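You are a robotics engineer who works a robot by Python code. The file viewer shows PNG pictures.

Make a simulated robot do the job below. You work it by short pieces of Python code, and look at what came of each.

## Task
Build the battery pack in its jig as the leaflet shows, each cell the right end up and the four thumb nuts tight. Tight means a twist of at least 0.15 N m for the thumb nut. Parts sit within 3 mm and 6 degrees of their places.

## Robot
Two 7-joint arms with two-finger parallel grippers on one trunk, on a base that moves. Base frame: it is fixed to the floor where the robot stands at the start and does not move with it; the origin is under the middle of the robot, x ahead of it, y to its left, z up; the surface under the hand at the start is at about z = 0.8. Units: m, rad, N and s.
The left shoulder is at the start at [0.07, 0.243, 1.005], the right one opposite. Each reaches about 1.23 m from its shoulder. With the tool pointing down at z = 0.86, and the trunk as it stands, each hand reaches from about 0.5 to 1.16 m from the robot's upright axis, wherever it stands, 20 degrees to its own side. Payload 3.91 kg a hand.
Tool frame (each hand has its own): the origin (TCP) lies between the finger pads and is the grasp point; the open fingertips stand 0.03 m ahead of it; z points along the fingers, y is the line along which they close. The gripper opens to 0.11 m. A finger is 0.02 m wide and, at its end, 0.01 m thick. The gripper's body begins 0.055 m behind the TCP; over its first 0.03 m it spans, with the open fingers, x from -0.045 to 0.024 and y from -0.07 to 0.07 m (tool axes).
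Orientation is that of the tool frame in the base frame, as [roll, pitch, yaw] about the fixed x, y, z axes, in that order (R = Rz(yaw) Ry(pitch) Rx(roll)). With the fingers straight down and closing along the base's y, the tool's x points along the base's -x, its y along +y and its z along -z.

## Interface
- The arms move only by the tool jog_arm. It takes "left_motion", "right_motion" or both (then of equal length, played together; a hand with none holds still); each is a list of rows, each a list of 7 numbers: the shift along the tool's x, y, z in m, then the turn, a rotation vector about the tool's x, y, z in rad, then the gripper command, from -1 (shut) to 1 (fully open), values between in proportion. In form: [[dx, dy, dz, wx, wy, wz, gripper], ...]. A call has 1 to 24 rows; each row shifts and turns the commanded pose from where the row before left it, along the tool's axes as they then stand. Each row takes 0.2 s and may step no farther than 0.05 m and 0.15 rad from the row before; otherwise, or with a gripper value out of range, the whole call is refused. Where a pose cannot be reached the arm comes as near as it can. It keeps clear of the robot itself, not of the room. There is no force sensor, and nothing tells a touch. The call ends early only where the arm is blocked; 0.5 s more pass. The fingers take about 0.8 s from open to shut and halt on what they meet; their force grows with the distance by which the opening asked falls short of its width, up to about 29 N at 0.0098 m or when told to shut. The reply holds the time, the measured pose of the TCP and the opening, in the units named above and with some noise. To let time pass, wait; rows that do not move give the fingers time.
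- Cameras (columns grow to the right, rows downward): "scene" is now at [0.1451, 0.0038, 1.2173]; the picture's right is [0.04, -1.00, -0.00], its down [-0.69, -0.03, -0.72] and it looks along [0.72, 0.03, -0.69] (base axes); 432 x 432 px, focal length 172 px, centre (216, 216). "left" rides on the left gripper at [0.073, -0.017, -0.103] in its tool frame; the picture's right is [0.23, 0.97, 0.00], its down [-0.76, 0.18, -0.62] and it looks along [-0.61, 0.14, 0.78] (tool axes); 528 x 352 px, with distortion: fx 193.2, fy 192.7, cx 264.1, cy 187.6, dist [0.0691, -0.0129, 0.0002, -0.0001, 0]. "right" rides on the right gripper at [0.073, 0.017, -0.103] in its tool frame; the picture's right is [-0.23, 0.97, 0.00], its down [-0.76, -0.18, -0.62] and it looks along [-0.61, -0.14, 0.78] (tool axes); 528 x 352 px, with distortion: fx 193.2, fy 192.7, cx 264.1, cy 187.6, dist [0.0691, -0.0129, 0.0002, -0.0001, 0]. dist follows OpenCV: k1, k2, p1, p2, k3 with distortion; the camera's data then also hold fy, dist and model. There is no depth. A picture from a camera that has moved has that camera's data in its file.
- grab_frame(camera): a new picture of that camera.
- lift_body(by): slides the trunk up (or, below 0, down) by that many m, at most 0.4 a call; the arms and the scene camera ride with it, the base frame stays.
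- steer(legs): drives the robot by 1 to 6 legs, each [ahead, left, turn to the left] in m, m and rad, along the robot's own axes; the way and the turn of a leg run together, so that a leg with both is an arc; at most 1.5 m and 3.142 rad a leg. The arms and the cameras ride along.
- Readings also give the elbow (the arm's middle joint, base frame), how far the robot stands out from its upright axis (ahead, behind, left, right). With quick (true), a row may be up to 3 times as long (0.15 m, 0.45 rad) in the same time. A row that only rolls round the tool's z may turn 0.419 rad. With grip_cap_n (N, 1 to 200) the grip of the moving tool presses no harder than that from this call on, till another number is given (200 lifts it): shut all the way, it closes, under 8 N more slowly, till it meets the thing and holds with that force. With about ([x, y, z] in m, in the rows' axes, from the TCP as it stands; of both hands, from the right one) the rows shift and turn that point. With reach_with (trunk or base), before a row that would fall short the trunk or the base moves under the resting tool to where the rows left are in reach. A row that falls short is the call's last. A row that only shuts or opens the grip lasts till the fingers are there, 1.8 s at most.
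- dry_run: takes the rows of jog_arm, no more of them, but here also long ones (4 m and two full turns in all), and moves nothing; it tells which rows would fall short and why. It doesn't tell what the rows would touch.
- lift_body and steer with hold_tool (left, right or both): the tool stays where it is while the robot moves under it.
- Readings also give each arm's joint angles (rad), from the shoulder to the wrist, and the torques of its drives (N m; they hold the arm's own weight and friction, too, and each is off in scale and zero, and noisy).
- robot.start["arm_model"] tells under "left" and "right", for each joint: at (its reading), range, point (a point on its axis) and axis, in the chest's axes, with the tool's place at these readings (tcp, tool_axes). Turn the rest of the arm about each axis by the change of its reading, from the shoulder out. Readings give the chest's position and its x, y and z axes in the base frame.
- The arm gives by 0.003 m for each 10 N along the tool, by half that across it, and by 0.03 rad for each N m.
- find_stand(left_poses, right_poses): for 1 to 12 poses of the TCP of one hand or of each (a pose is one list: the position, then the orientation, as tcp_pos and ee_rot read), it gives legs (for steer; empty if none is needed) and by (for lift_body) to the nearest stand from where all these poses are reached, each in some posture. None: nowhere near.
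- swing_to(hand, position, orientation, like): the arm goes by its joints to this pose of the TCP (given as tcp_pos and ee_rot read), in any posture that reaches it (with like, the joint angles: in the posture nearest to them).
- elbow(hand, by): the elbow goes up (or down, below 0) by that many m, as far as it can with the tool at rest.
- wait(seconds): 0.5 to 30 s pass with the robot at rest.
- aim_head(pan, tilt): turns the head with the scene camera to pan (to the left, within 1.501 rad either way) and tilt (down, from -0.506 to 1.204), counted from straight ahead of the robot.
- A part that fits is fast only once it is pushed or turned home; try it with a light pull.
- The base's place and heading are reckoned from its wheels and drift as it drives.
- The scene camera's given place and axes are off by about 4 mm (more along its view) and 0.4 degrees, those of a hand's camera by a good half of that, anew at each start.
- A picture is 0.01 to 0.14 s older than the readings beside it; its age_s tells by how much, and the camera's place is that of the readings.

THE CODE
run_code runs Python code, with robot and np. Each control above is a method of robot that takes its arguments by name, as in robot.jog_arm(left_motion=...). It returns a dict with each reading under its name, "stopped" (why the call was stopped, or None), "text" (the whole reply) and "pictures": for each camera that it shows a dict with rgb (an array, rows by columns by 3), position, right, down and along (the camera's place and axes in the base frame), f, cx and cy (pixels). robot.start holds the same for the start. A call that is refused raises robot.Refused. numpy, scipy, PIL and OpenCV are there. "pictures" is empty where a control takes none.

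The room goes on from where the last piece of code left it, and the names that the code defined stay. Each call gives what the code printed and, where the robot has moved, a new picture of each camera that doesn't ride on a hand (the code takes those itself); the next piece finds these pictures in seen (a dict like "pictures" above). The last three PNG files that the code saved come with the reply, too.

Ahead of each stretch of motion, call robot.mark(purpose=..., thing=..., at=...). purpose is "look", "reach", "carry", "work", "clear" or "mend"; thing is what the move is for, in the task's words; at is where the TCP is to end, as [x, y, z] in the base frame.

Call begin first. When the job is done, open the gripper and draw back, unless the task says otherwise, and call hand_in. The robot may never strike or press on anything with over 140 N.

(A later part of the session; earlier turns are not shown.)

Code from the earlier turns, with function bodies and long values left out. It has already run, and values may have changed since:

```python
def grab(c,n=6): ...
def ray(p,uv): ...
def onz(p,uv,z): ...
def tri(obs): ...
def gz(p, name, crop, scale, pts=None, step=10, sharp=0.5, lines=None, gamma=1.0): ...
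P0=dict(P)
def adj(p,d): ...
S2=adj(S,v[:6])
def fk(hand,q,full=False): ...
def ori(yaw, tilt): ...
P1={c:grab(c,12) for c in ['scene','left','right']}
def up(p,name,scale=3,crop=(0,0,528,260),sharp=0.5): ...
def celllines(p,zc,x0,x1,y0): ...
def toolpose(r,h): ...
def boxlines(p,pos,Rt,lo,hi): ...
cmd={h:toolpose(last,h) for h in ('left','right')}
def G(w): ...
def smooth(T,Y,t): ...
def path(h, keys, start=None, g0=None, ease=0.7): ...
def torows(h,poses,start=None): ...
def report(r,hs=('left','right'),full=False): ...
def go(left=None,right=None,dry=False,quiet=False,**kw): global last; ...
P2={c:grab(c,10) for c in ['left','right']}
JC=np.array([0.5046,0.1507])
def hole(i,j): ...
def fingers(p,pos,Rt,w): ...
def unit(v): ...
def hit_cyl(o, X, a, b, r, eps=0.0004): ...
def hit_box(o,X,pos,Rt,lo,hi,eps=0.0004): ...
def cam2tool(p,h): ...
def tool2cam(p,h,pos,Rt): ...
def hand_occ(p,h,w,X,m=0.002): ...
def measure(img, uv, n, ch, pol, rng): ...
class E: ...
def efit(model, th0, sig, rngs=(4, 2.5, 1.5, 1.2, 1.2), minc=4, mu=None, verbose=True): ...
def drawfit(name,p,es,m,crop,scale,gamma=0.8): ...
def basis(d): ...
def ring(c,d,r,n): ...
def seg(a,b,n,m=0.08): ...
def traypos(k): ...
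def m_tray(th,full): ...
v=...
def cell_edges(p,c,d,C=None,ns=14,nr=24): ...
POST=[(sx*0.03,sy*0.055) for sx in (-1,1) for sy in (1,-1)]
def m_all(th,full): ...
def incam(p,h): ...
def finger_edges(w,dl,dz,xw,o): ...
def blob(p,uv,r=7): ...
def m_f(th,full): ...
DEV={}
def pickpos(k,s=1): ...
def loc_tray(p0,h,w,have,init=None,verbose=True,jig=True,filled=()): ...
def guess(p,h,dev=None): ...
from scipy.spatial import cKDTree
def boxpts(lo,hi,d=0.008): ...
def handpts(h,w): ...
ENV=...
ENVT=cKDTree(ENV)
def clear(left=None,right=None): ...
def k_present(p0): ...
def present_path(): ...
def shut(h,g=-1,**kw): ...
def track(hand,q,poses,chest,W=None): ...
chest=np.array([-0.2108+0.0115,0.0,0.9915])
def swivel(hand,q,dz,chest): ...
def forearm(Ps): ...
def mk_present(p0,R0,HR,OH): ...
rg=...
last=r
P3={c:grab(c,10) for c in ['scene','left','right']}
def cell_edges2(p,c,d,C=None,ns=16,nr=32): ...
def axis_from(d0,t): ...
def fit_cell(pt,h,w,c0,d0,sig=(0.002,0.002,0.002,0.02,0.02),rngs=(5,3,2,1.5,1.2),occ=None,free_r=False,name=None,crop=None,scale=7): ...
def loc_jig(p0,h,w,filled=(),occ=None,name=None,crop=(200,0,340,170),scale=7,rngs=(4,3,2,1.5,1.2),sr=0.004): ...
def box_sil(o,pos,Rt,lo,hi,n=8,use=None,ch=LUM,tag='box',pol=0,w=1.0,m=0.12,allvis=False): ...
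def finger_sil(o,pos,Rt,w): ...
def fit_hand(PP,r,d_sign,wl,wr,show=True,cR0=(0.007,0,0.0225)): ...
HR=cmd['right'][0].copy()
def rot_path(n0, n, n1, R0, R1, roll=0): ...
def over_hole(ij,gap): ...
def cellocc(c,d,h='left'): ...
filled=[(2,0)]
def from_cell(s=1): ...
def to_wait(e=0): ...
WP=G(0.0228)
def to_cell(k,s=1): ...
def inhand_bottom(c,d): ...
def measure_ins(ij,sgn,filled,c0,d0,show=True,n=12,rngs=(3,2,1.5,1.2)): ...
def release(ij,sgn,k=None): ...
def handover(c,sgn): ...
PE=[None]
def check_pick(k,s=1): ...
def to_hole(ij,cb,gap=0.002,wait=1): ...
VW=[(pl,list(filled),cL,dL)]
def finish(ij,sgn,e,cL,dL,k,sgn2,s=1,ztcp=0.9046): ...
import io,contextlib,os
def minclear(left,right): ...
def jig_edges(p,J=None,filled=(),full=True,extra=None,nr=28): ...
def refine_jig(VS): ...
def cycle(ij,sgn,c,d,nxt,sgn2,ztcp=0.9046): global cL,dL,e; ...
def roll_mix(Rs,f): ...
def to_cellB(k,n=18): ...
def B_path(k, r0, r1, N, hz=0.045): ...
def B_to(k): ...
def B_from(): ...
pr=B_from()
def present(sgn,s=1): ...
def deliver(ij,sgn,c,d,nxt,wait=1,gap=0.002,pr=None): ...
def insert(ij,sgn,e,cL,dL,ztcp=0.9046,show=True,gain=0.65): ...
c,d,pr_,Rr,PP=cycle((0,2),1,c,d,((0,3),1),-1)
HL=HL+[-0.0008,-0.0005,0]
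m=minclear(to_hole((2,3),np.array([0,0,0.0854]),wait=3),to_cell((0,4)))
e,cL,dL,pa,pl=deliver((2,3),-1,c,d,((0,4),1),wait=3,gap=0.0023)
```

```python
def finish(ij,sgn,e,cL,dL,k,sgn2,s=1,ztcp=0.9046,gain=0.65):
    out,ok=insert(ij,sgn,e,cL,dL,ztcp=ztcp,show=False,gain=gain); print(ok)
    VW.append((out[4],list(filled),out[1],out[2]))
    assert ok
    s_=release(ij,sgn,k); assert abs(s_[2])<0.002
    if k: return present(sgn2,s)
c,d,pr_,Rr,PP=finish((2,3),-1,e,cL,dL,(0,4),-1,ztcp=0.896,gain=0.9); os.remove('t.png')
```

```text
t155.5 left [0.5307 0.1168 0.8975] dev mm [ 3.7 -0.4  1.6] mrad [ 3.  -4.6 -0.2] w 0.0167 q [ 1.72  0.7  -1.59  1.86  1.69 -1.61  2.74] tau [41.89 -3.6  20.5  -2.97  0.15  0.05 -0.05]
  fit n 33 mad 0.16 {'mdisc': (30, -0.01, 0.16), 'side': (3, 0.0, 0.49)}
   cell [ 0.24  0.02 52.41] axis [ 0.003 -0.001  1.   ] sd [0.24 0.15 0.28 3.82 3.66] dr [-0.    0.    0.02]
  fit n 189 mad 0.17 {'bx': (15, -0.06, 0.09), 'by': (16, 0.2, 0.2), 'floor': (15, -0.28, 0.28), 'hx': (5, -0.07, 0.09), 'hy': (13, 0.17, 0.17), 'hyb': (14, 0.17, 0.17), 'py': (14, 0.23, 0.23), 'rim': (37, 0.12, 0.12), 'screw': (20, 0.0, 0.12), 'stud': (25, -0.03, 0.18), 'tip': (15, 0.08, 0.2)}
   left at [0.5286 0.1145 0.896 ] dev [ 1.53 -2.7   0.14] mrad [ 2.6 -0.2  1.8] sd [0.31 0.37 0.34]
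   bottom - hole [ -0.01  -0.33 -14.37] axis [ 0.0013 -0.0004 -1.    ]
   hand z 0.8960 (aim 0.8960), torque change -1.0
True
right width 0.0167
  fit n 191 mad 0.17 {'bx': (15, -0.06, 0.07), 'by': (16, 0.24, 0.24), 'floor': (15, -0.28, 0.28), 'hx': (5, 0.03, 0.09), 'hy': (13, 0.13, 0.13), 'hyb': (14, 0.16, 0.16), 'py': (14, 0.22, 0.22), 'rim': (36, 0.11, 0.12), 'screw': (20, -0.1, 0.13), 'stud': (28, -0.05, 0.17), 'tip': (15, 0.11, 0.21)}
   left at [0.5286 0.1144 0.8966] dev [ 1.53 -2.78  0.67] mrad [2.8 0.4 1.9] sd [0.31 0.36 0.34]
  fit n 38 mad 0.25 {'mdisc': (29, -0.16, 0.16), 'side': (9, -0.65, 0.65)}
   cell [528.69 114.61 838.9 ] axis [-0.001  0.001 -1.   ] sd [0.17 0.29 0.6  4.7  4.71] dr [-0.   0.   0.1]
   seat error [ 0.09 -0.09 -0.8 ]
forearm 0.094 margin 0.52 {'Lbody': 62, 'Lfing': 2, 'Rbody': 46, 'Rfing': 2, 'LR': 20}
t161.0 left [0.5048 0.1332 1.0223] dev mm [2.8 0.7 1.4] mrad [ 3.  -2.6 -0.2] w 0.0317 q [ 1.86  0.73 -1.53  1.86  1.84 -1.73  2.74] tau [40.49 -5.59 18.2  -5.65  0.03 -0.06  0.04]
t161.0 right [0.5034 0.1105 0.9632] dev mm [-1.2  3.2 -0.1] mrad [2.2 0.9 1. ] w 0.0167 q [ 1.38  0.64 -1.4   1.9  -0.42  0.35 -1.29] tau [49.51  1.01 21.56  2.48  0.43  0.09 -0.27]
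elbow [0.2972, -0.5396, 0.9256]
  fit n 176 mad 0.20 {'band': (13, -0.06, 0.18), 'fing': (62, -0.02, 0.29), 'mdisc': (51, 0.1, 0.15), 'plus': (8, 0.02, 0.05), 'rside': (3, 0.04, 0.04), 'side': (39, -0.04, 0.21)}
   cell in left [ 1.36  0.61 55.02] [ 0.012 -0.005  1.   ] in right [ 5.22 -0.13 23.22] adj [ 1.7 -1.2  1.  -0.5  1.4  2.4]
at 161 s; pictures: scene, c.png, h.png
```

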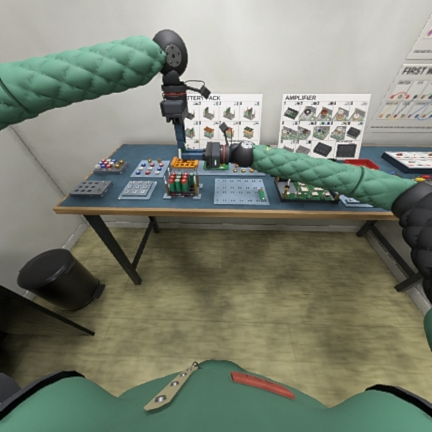

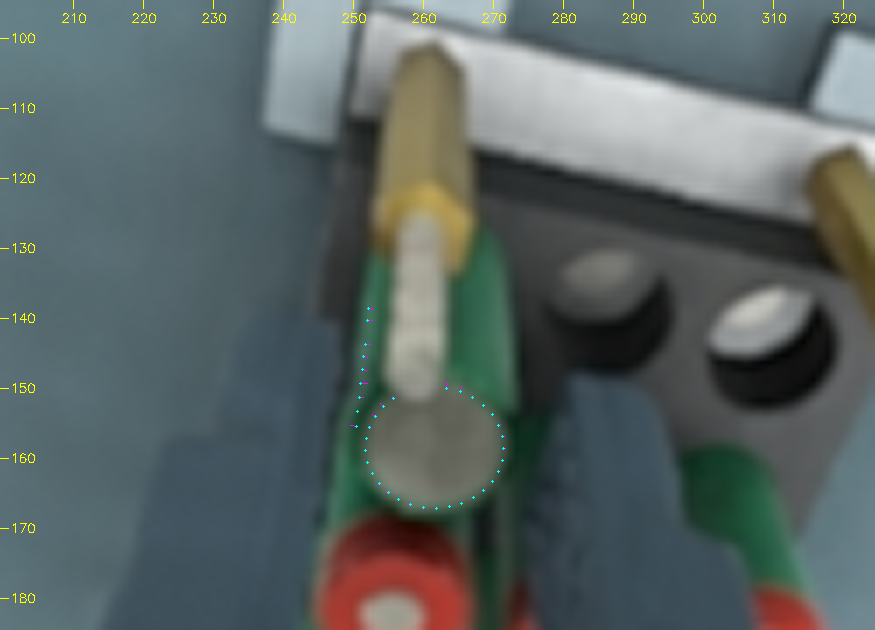

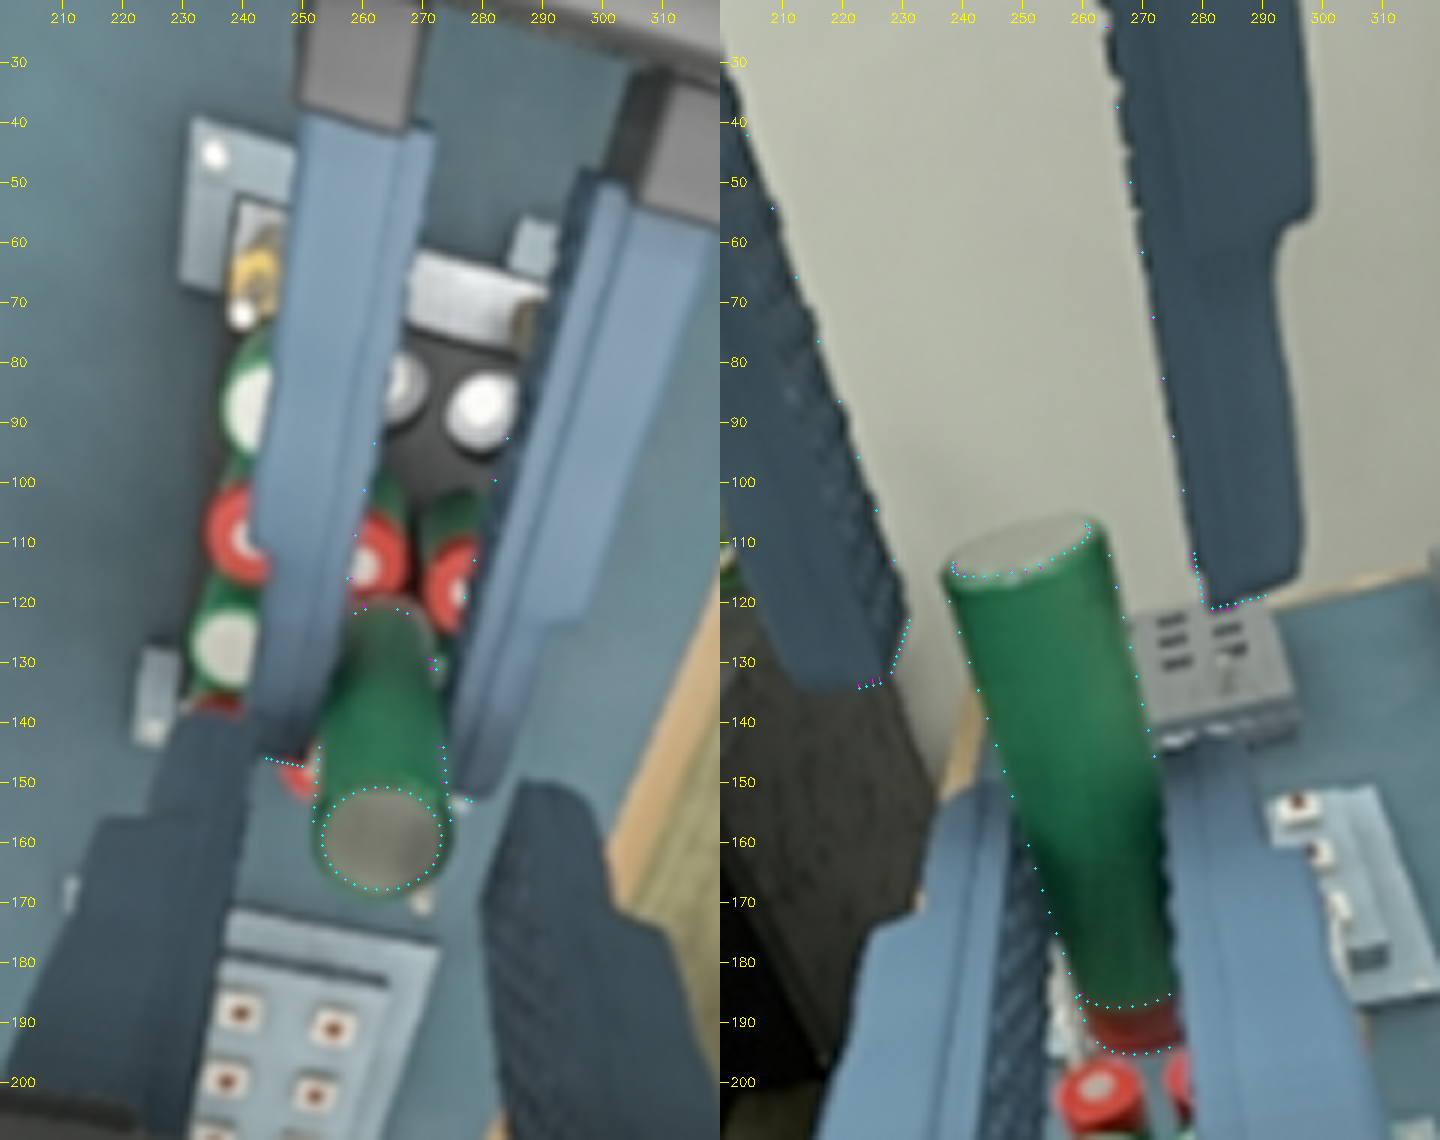

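```python
HL=HL+[0,-0.0008,-0.0008]
DEV['left']=np.array([0.0016,-0.0026,0.0002]); DEV['right']=np.array([-0.0010,-0.0001,-0.0024])
m=minclear(to_hole((1,3),np.array([0,0,0.0854]),wait=3),to_cell((0,5))); print(m); assert m['LR']>=15 and m['Rbody']>15
e,cL,dL,pa,pl=deliver((1,3),-1,c,d,((0,5),1),wait=3,gap=0.0023); VW.append((pl,list(filled),cL,dL))
os.replace('t.png','ins.png')
assert np.abs(e[:2]).max()<0.002 and 0.0002<e[2]<0.0045 and np.abs(PE[0]).max()<0.0025
c,d,pr_,Rr,PP=finish((1,3),-1,e,cL,dL,(0,5),-1,gain=0.7); os.remove('t.png')
```

```text
{'Lbody': 72, 'Lfing': 8, 'Rbody': 37, 'Rfing': 1, 'LR': 20}
forearm 0.093 margin 0.46
  fit n 132 mad 0.19 {'band': (14, -0.01, 0.23), 'fing': (33, 0.0, 0.25), 'mdisc': (49, 0.01, 0.13), 'plus': (8, -0.04, 0.07), 'rside': (3, 0.02, 0.22), 'side': (25, -0.2, 0.3)}
   cell in left [-0.1  -0.33 53.09] [ 0.008 -0.01   1.   ] in right [ 5.57  0.   22.57] adj [ 1.1 -0.7  1.7  0.5  0.4 -0.4]
handover widths 0.0165 0.0228
t168.4 left [0.5055 0.1155 0.9156] dev mm [ 2.5 -2.   2.4] mrad [ 3.  -0.6 -0.2] w 0.0165 q [ 1.75  0.72 -1.58  1.91  1.72 -1.62  2.77] tau [41.42 -4.35 19.86 -3.69  0.06 -0.07  0.02]
t168.4 right [ 0.4793 -0.1594  0.8389] dev mm [-0.6  0.8 -1.2] mrad [7.6 4.5 5.5] w 0.0228 q [ 1.75  0.8  -1.73  2.   -1.47  1.48 -1.96] tau [45.6  -4.17 20.36 -1.8   0.08  0.36 -0.26]
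  fit n 41 mad 0.24 {'band': (10, -0.12, 0.27), 'mdisc': (24, 0.01, 0.1), 'plus': (2, 0.75, 0.75), 'side': (5, -0.44, 0.51)}
   cell [-0.13 -0.02 53.08] axis [ 0.008 -0.001  1.   ] sd [0.19 0.14 0.28 3.29 3.44] dr [0. 0. 0.]
  fit n 165 mad 0.14 {'bx': (16, -0.09, 0.09), 'by': (16, 0.15, 0.15), 'floor': (8, -0.19, 0.19), 'hx': (5, -0.11, 0.11), 'hy': (13, 0.12, 0.12), 'hyb': (14, 0.2, 0.2), 'py': (14, 0.18, 0.18), 'rim': (21, 0.03, 0.06), 'screw': (20, -0.14, 0.18), 'stud': (23, 0.0, 0.1), 'tip': (15, 0.1, 0.23)}
   left at [0.505  0.1152 0.9137] dev [ 1.96 -2.25  0.47] mrad [2.2 0.  1.3] sd [0.35 0.38 0.4 ]
   bottom - hole [0.44 0.54 2.59] axis [ 0.0011 -0.0061 -1.    ]
   right at [ 0.4793 -0.1604  0.8368] dev [-0.64 -0.2  -3.27] mrad [-0.   0.4  2.2] sd [0.5  0.65 0.69] adj [ 0.4 -0.3 -0.8 -0.   0.4  2.2]
   pick error [ 0.36 -0.1  -0.87]
t169.5 left [0.5054 0.1156 0.9045] dev mm [ 2.7 -1.5  0.4] mrad [ 3.  -0.6 -0.2] w 0.0165 q [ 1.74  0.72 -1.59  1.91  1.71 -1.62  2.77] tau [41.53 -3.67 20.95 -3.84  0.23 -0.04 -0.08]
  fit n 33 mad 0.19 {'band': (10, 0.31, 0.35), 'mdisc': (22, -0.1, 0.17), 'side': (1, 0.66, 0.66)}
   cell [-0.38  0.   53.06] axis [ 0.006 -0.002  1.   ] sd [0.21 0.14 0.28 3.4  3.53] dr [-0.    0.    0.04]
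  fit n 158 mad 0.17 {'bx': (16, -0.06, 0.07), 'by': (16, 0.18, 0.18), 'floor': (8, -0.23, 0.23), 'hx': (4, -0.18, 0.18), 'hy': (9, 0.19, 0.19), 'hyb': (14, 0.2, 0.2), 'py': (14, 0.18, 0.18), 'rim': (17, 0.1, 0.1), 'screw': (20, -0.04, 0.09), 'stud': (25, -0.1, 0.21), 'tip': (15, 0.13, 0.28)}
   left at [0.5043 0.1141 0.9045] dev [ 1.61 -3.02  0.35] mrad [2.2 0.2 0.9] sd [0.33 0.36 0.37]
   bottom - hole [-0.23 -0.28 -6.58] axis [ 0.0016 -0.004  -1.    ]
   hand z 0.9045 (aim 0.9046), torque change 0.1
True
right width 0.0169
  fit n 154 mad 0.18 {'bx': (16, -0.08, 0.1), 'by': (16, 0.17, 0.17), 'floor': (8, -0.19, 0.19), 'hx': (2, -0.21, 0.21), 'hy': (9, 0.2, 0.2), 'hyb': (14, 0.17, 0.17), 'py': (14, 0.17, 0.17), 'rim': (17, 0.23, 0.23), 'screw': (20, -0.05, 0.08), 'stud': (23, -0.14, 0.31), 'tip': (15, -0.11, 0.51)}
   left at [0.5045 0.114  0.904 ] dev [ 1.76 -3.03 -0.13] mrad [ 1.6 -3.3  2.1] sd [0.34 0.38 0.4 ]
  fit n 42 mad 0.18 {'mdisc': (32, -0.16, 0.16), 'side': (10, -1.11, 1.11)}
   cell [504.77 114.63 839.61] axis [-0.001  0.001 -1.   ] sd [0.17 0.28 0.62 4.64 4.66] dr [-0.    0.    0.12]
   seat error [ 0.17 -0.07 -0.09]
forearm 0.092 margin 0.48 {'Lbody': 70, 'Lfing': 6, 'Rbody': 45, 'Rfing': 2, 'LR': 20}
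t174.8 left [0.5027 0.1317 1.0218] dev mm [0.7 0.  1.7] mrad [ 2.  -8.6 -1.2] w 0.0318 q [ 1.86  0.72 -1.52  1.86  1.83 -1.73  2.74] tau [41.22 -5.5  19.52 -5.36  0.1  -0.07 -0.02]
t174.8 right [0.5038 0.1079 0.9622] dev mm [-0.8  0.6 -1.1] mrad [2.6 1.8 2. ] w 0.0169 q [ 1.37  0.64 -1.39  1.9  -0.44  0.36 -1.26] tau [49.89  1.24 21.41  2.5   0.46  0.22 -0.32]
elbow [0.2961, -0.5428, 0.9202]
  fit n 169 mad 0.20 {'band': (12, 0.01, 0.19), 'fing': (55, -0.02, 0.18), 'mdisc': (53, 0.04, 0.16), 'plus': (8, 0.11, 0.15), 'rside': (4, 0.6, 0.75), 'side': (37, 0.14, 0.28)}
   cell in left [ 0.41  1.3  52.72] [0.01  0.003 1.   ] in right [ 6.3  -0.07 23.8 ] adj [ 0.3  1.6 -0.7 -0.6  0.9 -0.5]
at 175 s; pictures: scene, ins.png, c.png, h.png
```

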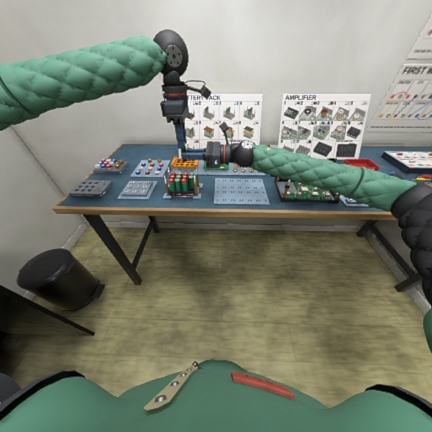

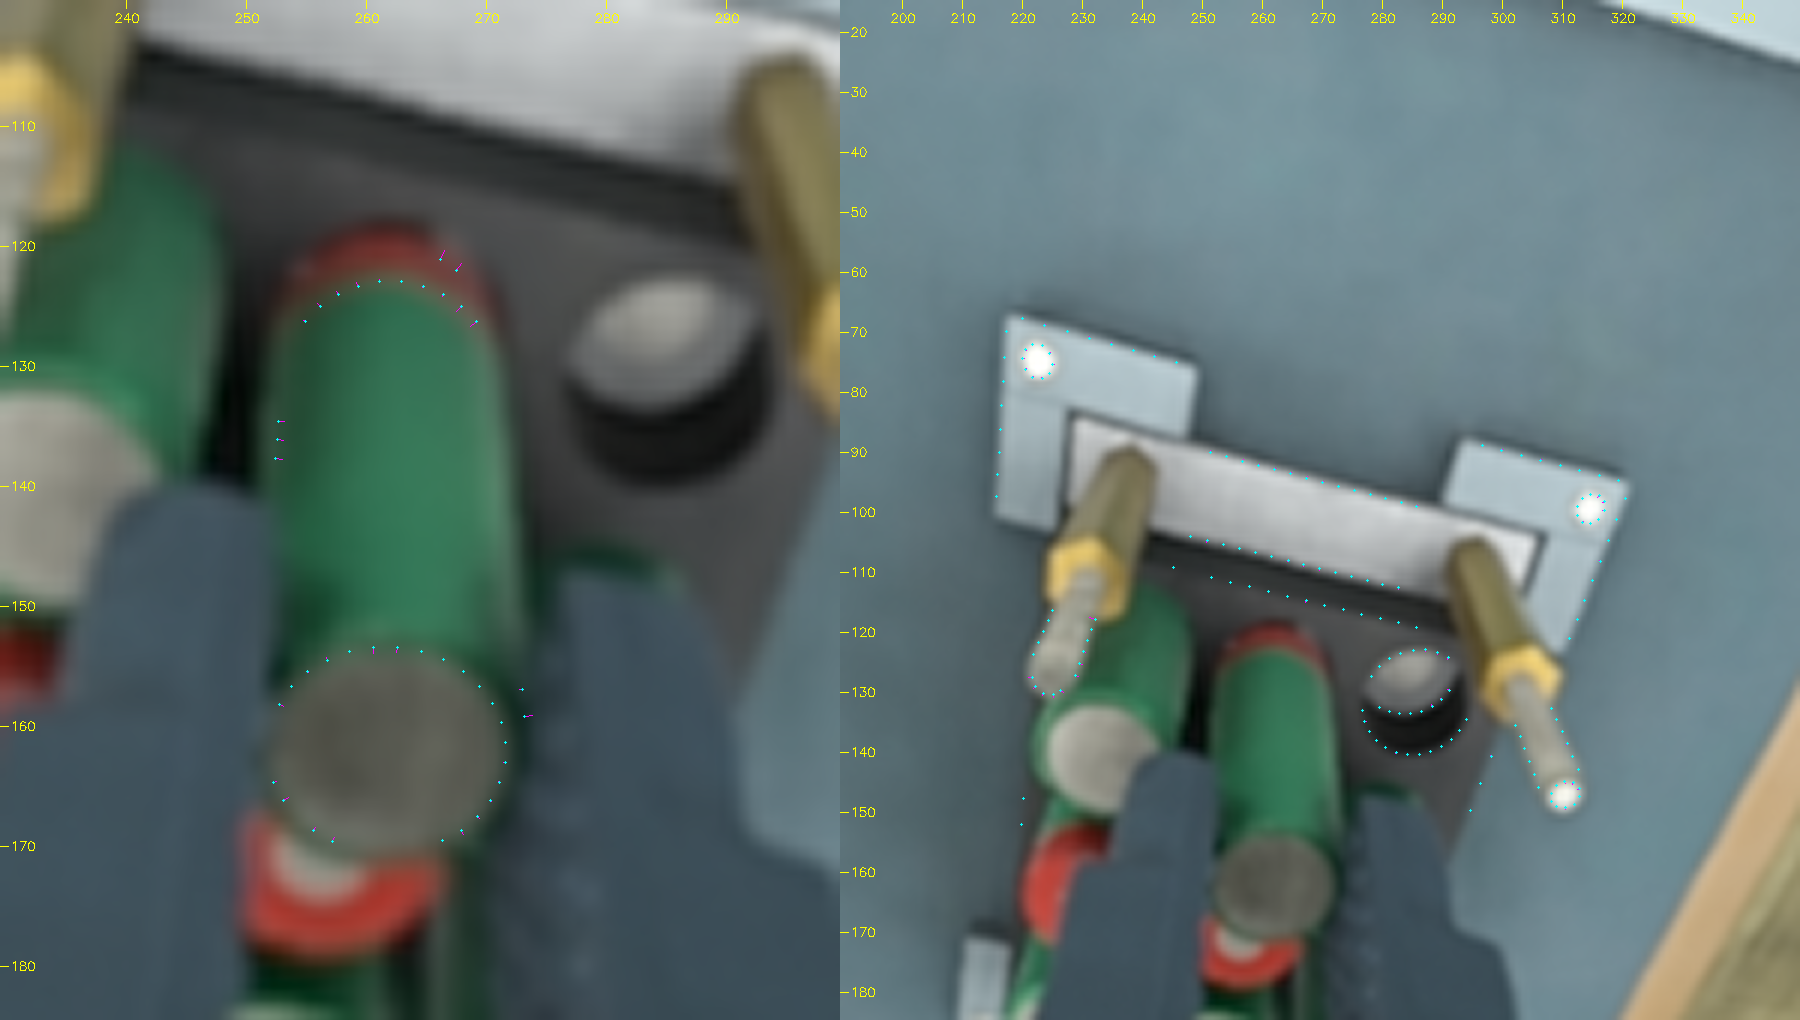

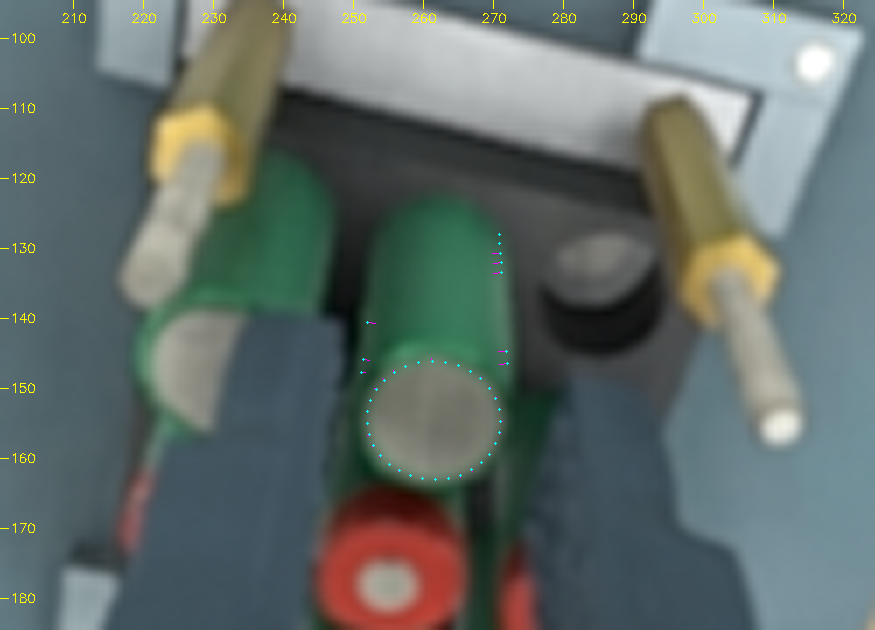

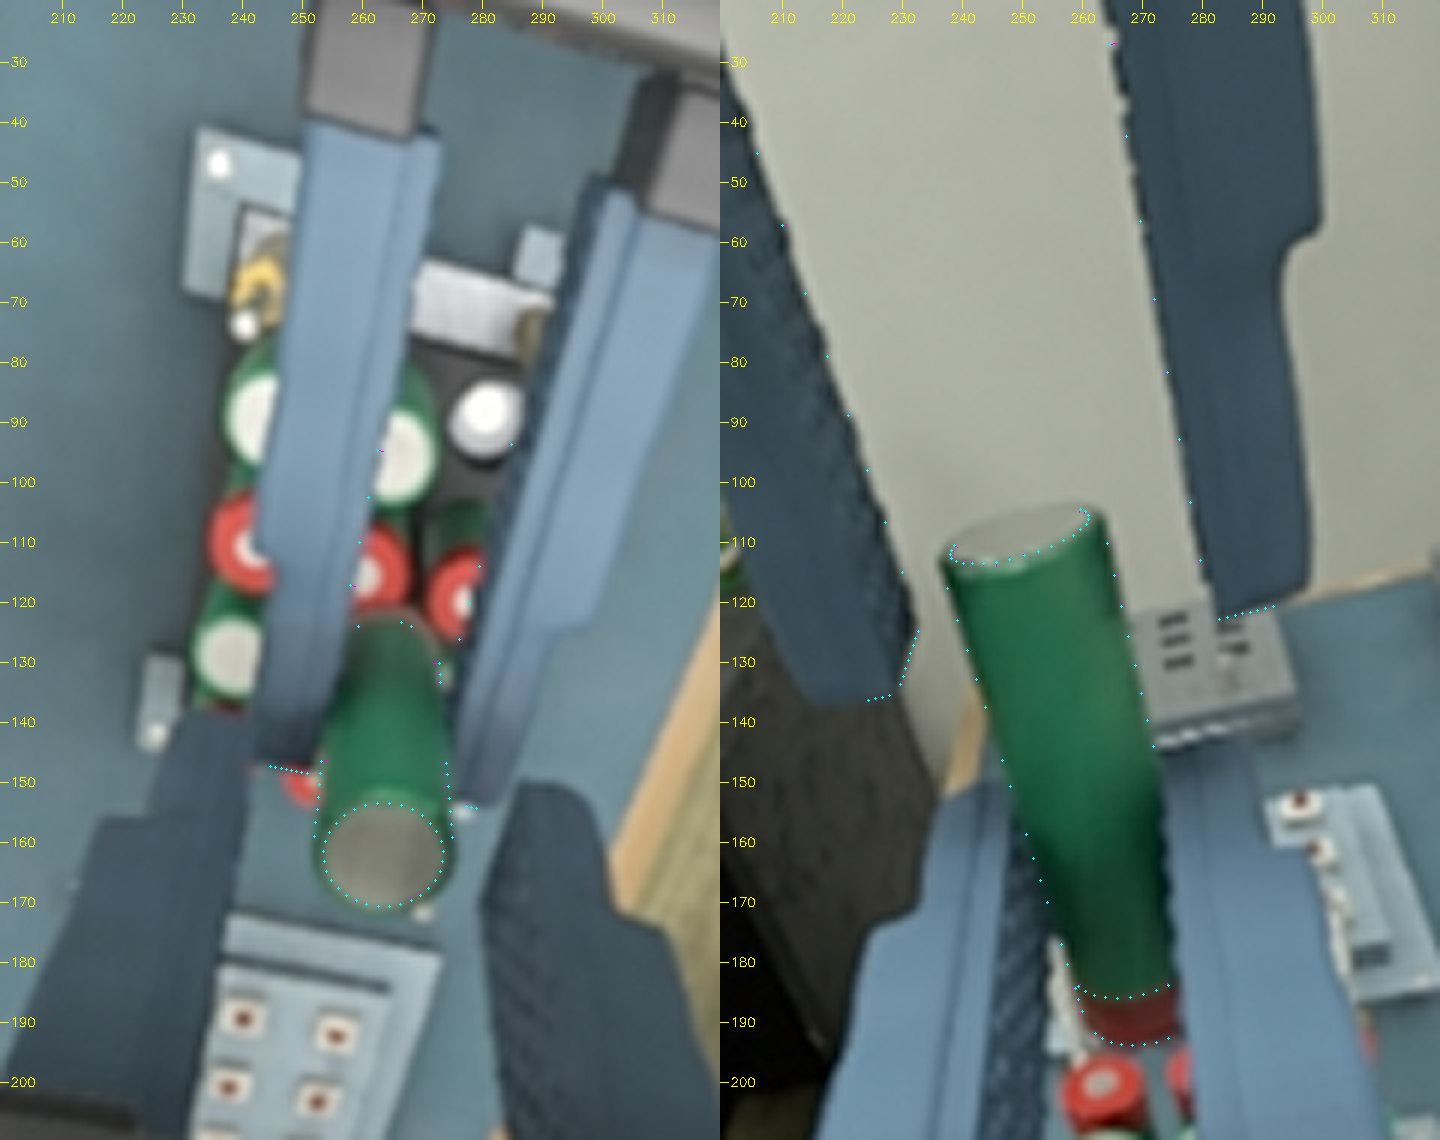

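```python
S1=adj(P1['scene'],v[:6] if len(np.shape(v)) else np.array([-0.0006,-0.0011,0.001,0.0034,0.0007,-0.0099]))
print('BL',tri([(P0['left'],(245.5,134.3)),(P0['right'],(494.5,93))]))
print('BR',tri([(S2,(266.3,182)),(P0['right'],(273.5,143.5))]))
print('TL',tri([(S2,(167,104)),(S1,(176.2,93.5))]))
print('TR',tri([(S2,(269.5,104)),(S1,(262.3,93.5))]))
# left edge of the leaflet higher up
print('mid L', onz(P0['left'],(234,209),0.95), ray(P0['left'],(234,209)))
for z in (0.85,0.9,0.95,1.0): print(z,onz(P0['left'],(234,209),z))
```

```text
BL (array([0.7903, 0.2266, 0.8046]), [array([-0.1,  0.3]), array([ 0. , -0.3])])
BR (array([ 0.7907, -0.1938,  0.8053]), [array([0., 0.]), array([0., 0.])])
TL (array([0.9198, 0.2179, 1.0687]), [array([-0.2, -0.3]), array([0.2, 0.2])])
TR (array([ 1.0703, -0.2157,  1.0435]), [array([ 1.1, -1. ]), array([-0.9,  0.8])])
mid L [0.8513 0.2299 0.95  ] [ 0.7124  0.0097 -0.7017]
0.85 [0.9528 0.2313 0.85  ]
0.9 [0.9021 0.2306 0.9   ]
0.95 [0.8513 0.2299 0.95  ]
1.0 [0.8005 0.2292 1.    ]
at 175 s; pictures: none, as the robot has not moved
```

```python
leaf=np.array([[0.7905+0.18*t,y,0.805+0.253*t] for t in np.linspace(0,1,32) for y in np.arange(-0.2,0.235,0.01)])
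def setenv(extra=()):
    global ENV,ENVT
    ENV=np.vstack([boxpts((JC[0]+sx-0.003,JC[1]+sy-0.003,0.81),(JC[0]+sx+0.003,JC[1]+sy+0.003,0.895),0.004) for sx,sy in POST]+[boxpts((0.465,0.10,0.81),(0.545,0.2,0.873)),boxpts((0.435,-0.455,0.80),(0.60,-0.228,0.855)),boxpts((0.62,-0.44,0.80),(0.78,-0.222,0.848)),boxpts((0.43,-0.2,0.80),(0.77,0.24,0.805)),leaf]+list(extra)); ENVT=cKDTree(ENV)
setenv([boxpts((0.66,0.11,0.80),(0.75,0.24,0.836)),boxpts((0.66,-0.04,0.80),(0.74,0.09,0.832))])
OC=ori(-90,0)
p0,R0=cmd['right']; ph=np.array([0.728,-0.095,0.895])-DEV['right']
a=path('right',[(3,p0+[0,-0.04,0],None,None),(9,[0.60,-0.04,0.955],None,None),(7,ph,None,None)]); Rs=rot_path(2,14,3,R0,OC)
pr=[(x[0],Rk,WP if i<4 else G(0.078)) for i,(x,Rk) in enumerate(zip(a,Rs))]
o=track('right',last['right_joint angles'],pr,chest);Q=np.array([a_ for a_,b in o]); mg=np.minimum(Q-rg[:,0],rg[:,1]-Q).min(); f=min(forearm(b) for a_,b in o); print(mg,f,o[-1][1][3],Q[-1])
DEV['left']=np.array([0.0017,-0.0026,0.0002])
m=minclear(to_hole((0,3),np.array([0,0,0.0854]),wait=3),pr); print(m); assert m['LR']>=15 and m['Rbody']>15 and f>0.085 and mg>0.1
e,cL,dL,pa,pl=deliver((0,3),-1,c,d,None,wait=3,gap=0.0023,pr=pr); VW.append((pl,list(filled),cL,dL))
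P6=grab('right',12); up(P6,'r.png')
```

```text
0.318253646261903 0.09095763146505191 [ 0.3374 -0.3807  1.2118] [ 2.0367  0.3109 -2.2474  1.2559 -0.9548  1.2763 -0.878 ]
{'Lbody': 73, 'Lfing': 6, 'Rbody': 54, 'Rfing': 46, 'LR': 19}
  fit n 131 mad 0.20 {'band': (15, 0.04, 0.1), 'fing': (34, 0.12, 0.32), 'mdisc': (46, -0.06, 0.13), 'plus': (9, -0.01, 0.21), 'rside': (4, 0.41, 0.64), 'side': (23, 0.01, 0.25)}
   cell in left [-0.88  0.03 52.91] [0.004 0.003 1.   ] in right [ 6.73 -0.01 23.1 ] adj [-1.  -1.  -0.5 -0.  -0.1  0.2]
handover widths 0.017 0.0228
t181.2 left [0.4822 0.1166 0.9146] dev mm [3.3 0.  1.6] mrad [-0.  -5.6 -0.2] w 0.017 q [ 1.75  0.74 -1.58  1.97  1.72 -1.62  2.81] tau [40.21 -4.51 19.46 -3.43  0.09 -0.21  0.08]
t181.2 right [ 0.7303 -0.0912  0.8947] dev mm [ 1.3  3.7 -2.7] mrad [ 2.  -1.6  4.2] w 0.0774 q [ 2.02  0.32 -2.2   1.26 -1.01  1.28 -0.86] tau [59.25 -2.23 16.56 -8.31  0.13  0.41 -0.26]
  fit n 50 mad 0.25 {'band': (11, 0.17, 0.17), 'mdisc': (23, 0.02, 0.16), 'plus': (4, 0.68, 0.68), 'rside': (3, 0.78, 0.78), 'side': (9, 0.58, 0.61)}
   cell [-0.8   0.13 52.89] axis [0.004 0.002 1.   ] sd [0.18 0.12 0.28 3.18 3.27] dr [ 0.    0.   -0.01]
  fit n 129 mad 0.16 {'bx': (16, -0.08, 0.09), 'by': (16, 0.12, 0.12), 'hy': (5, 0.16, 0.16), 'hyb': (14, 0.21, 0.21), 'py': (14, 0.17, 0.17), 'screw': (20, -0.08, 0.2), 'stud': (24, -0.12, 0.18), 'tip': (20, -0.02, 0.21)}
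   left at [0.4808 0.1138 0.9129] dev [ 1.87 -2.75 -0.16] mrad [ 1.9 -3.2  1.1] sd [0.33 0.37 0.41]
   bottom - hole [ 0.27 -0.07  1.97] axis [ 0.0011 -0.0025 -1.    ]
at 181 s; pictures: scene, t.png, r.png
```

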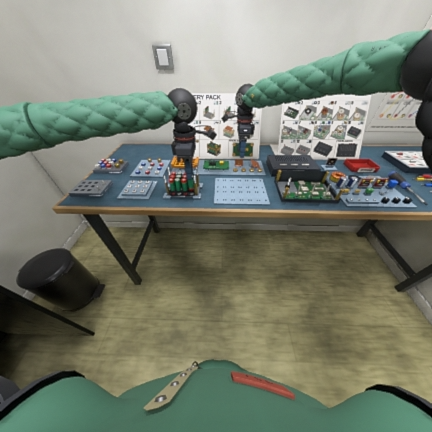

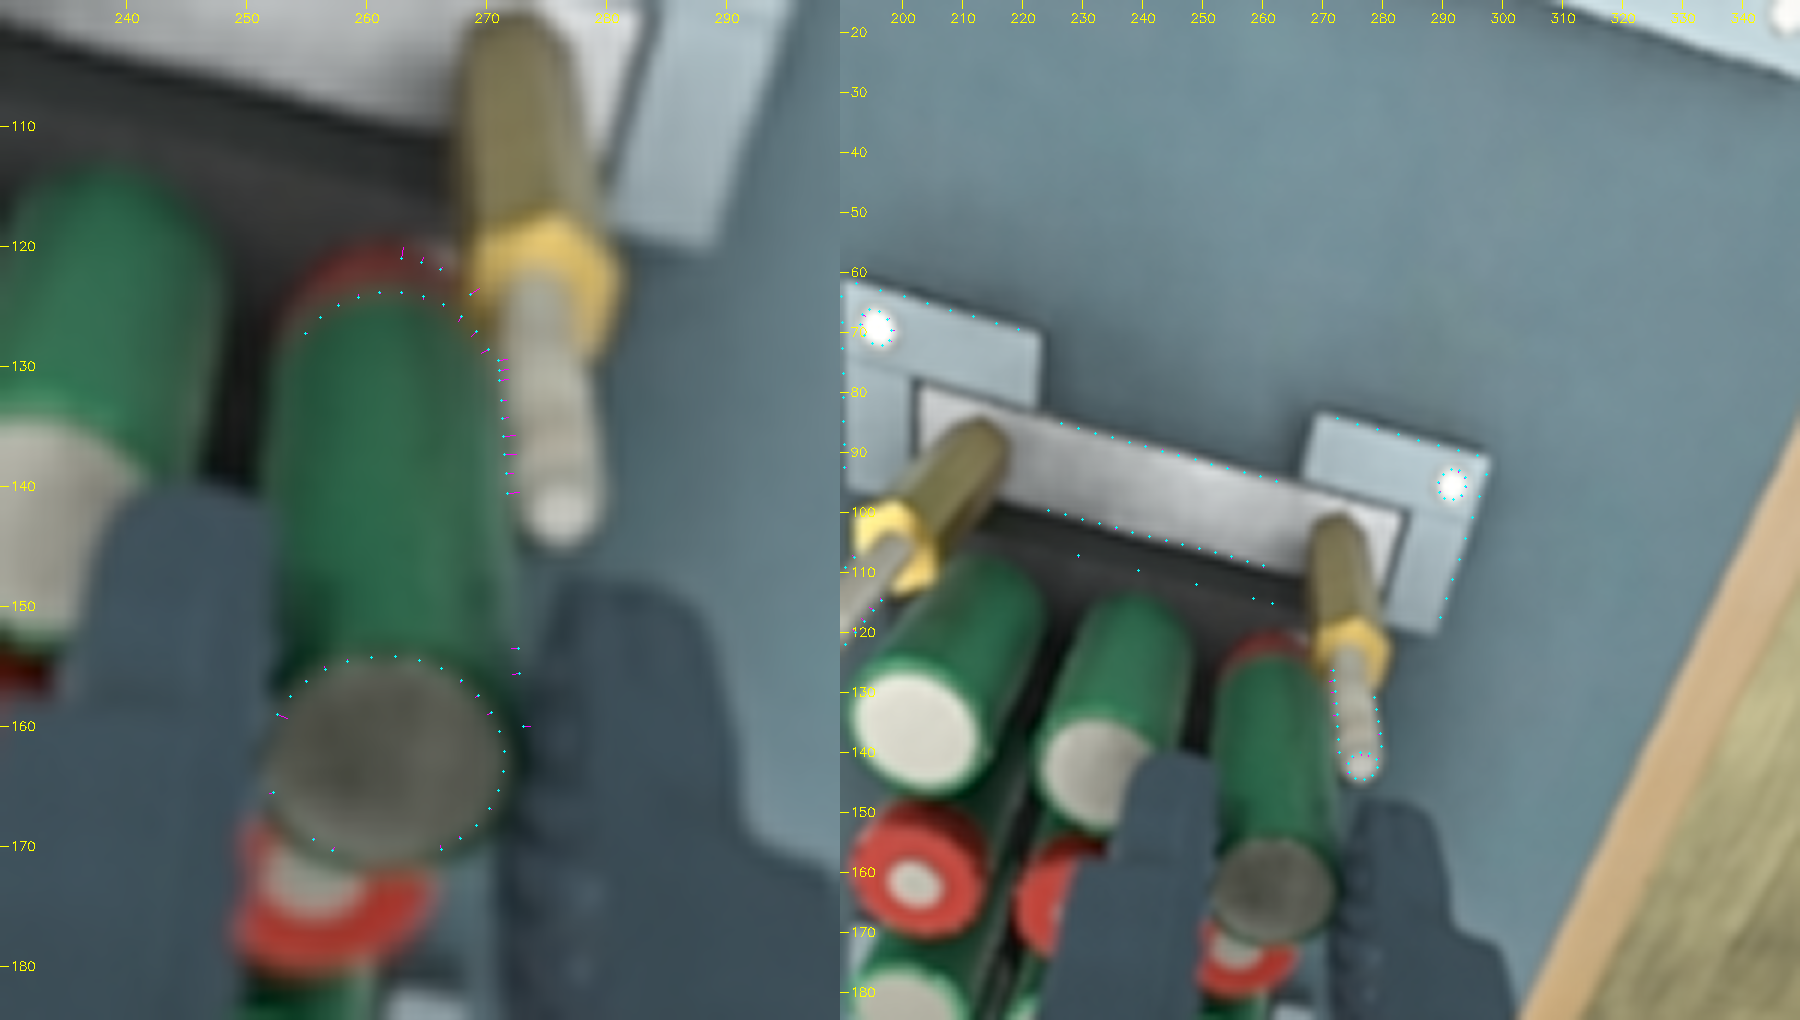

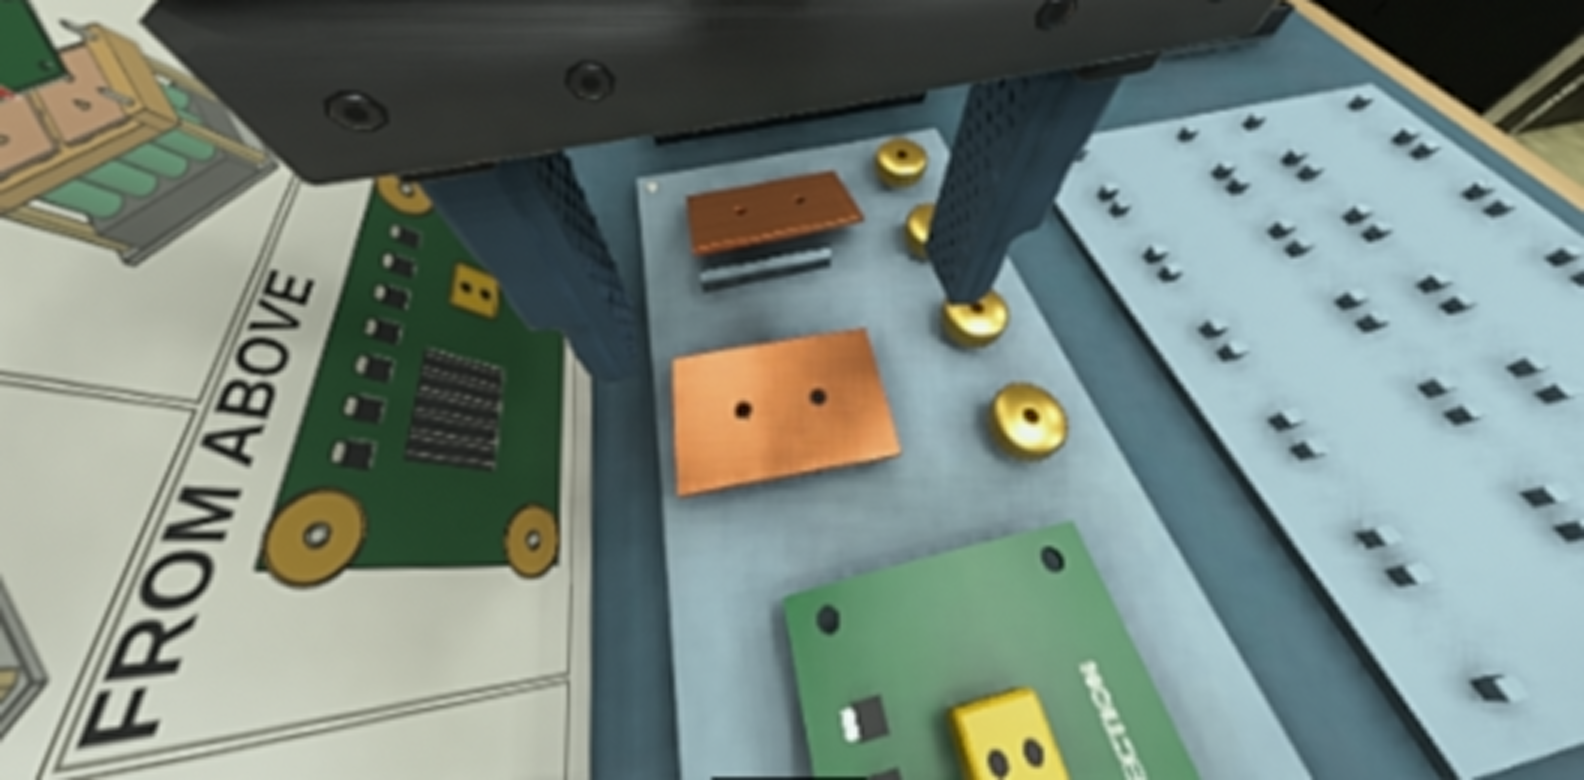

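```python
PE[0]=None
finish((0,3),-1,e,cL,dL,None,None,gain=0.7)
gz(P3['left'],'l.png',(45,0,175,135),9,gamma=0.9)
gz(P2['left'],'l2.png',(20,0,150,105),9,gamma=0.9)
gz(P2['right'],'r.png',(410,170,528,255),10,gamma=0.9)
```

```text
t182.6 left [0.4799 0.1159 0.9063] dev mm [ 1.2 -0.7  1.5] mrad [-0.  -5.6 -0.2] w 0.017 q [ 1.74  0.74 -1.59  1.98  1.71 -1.61  2.82] tau [39.73 -3.49 19.35 -3.14  0.02 -0.06  0.12]
  fit n 50 mad 0.23 {'band': (9, 0.28, 0.28), 'mdisc': (22, -0.03, 0.18), 'plus': (1, -0.63, 0.63), 'rside': (3, 0.1, 0.1), 'side': (15, -0.53, 0.62)}
   cell [-1.02  0.06 52.92] axis [0.002 0.002 1.   ] sd [0.21 0.11 0.28 3.43 3.18] dr [-0.    0.    0.04]
  fit n 127 mad 0.17 {'bx': (16, -0.13, 0.13), 'by': (16, 0.13, 0.13), 'hy': (4, 0.09, 0.09), 'hyb': (14, 0.24, 0.24), 'py': (14, 0.15, 0.15), 'screw': (20, -0.02, 0.08), 'stud': (23, -0.02, 0.34), 'tip': (20, 0.22, 0.32)}
   left at [0.4802 0.1136 0.9041] dev [ 1.51 -2.99 -0.69] mrad [ 2.  -2.9  0.9] sd [0.33 0.36 0.38]
   bottom - hole [-0.24  0.03 -6.85] axis [ 0.0009 -0.0001 -1.    ]
   hand z 0.9041 (aim 0.9046), torque change -0.5
True
  fit n 130 mad 0.17 {'bx': (16, -0.11, 0.11), 'by': (16, 0.13, 0.13), 'hy': (4, 0.12, 0.12), 'hyb': (14, 0.24, 0.24), 'py': (14, 0.15, 0.15), 'screw': (20, -0.1, 0.16), 'stud': (26, -0.05, 0.47), 'tip': (20, 0.1, 0.25)}
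   left at [0.4803 0.1134 0.9046] dev [ 1.56 -3.18 -0.17] mrad [ 1.8 -2.6  0.7] sd [0.32 0.36 0.38]
  fit n 50 mad 0.17 {'mdisc': (32, -0.08, 0.14), 'plus': (3, 0.1, 0.47), 'side': (15, 0.12, 0.19)}
   cell [480.76 114.64 839.27] axis [-0.003  0.    -1.   ] sd [0.14 0.28 0.63 4.39 4.32] dr [0.   0.   0.07]
   seat error [ 0.16 -0.06 -0.43]
at 183 s; pictures: scene, l.png, l2.png, r.png
```

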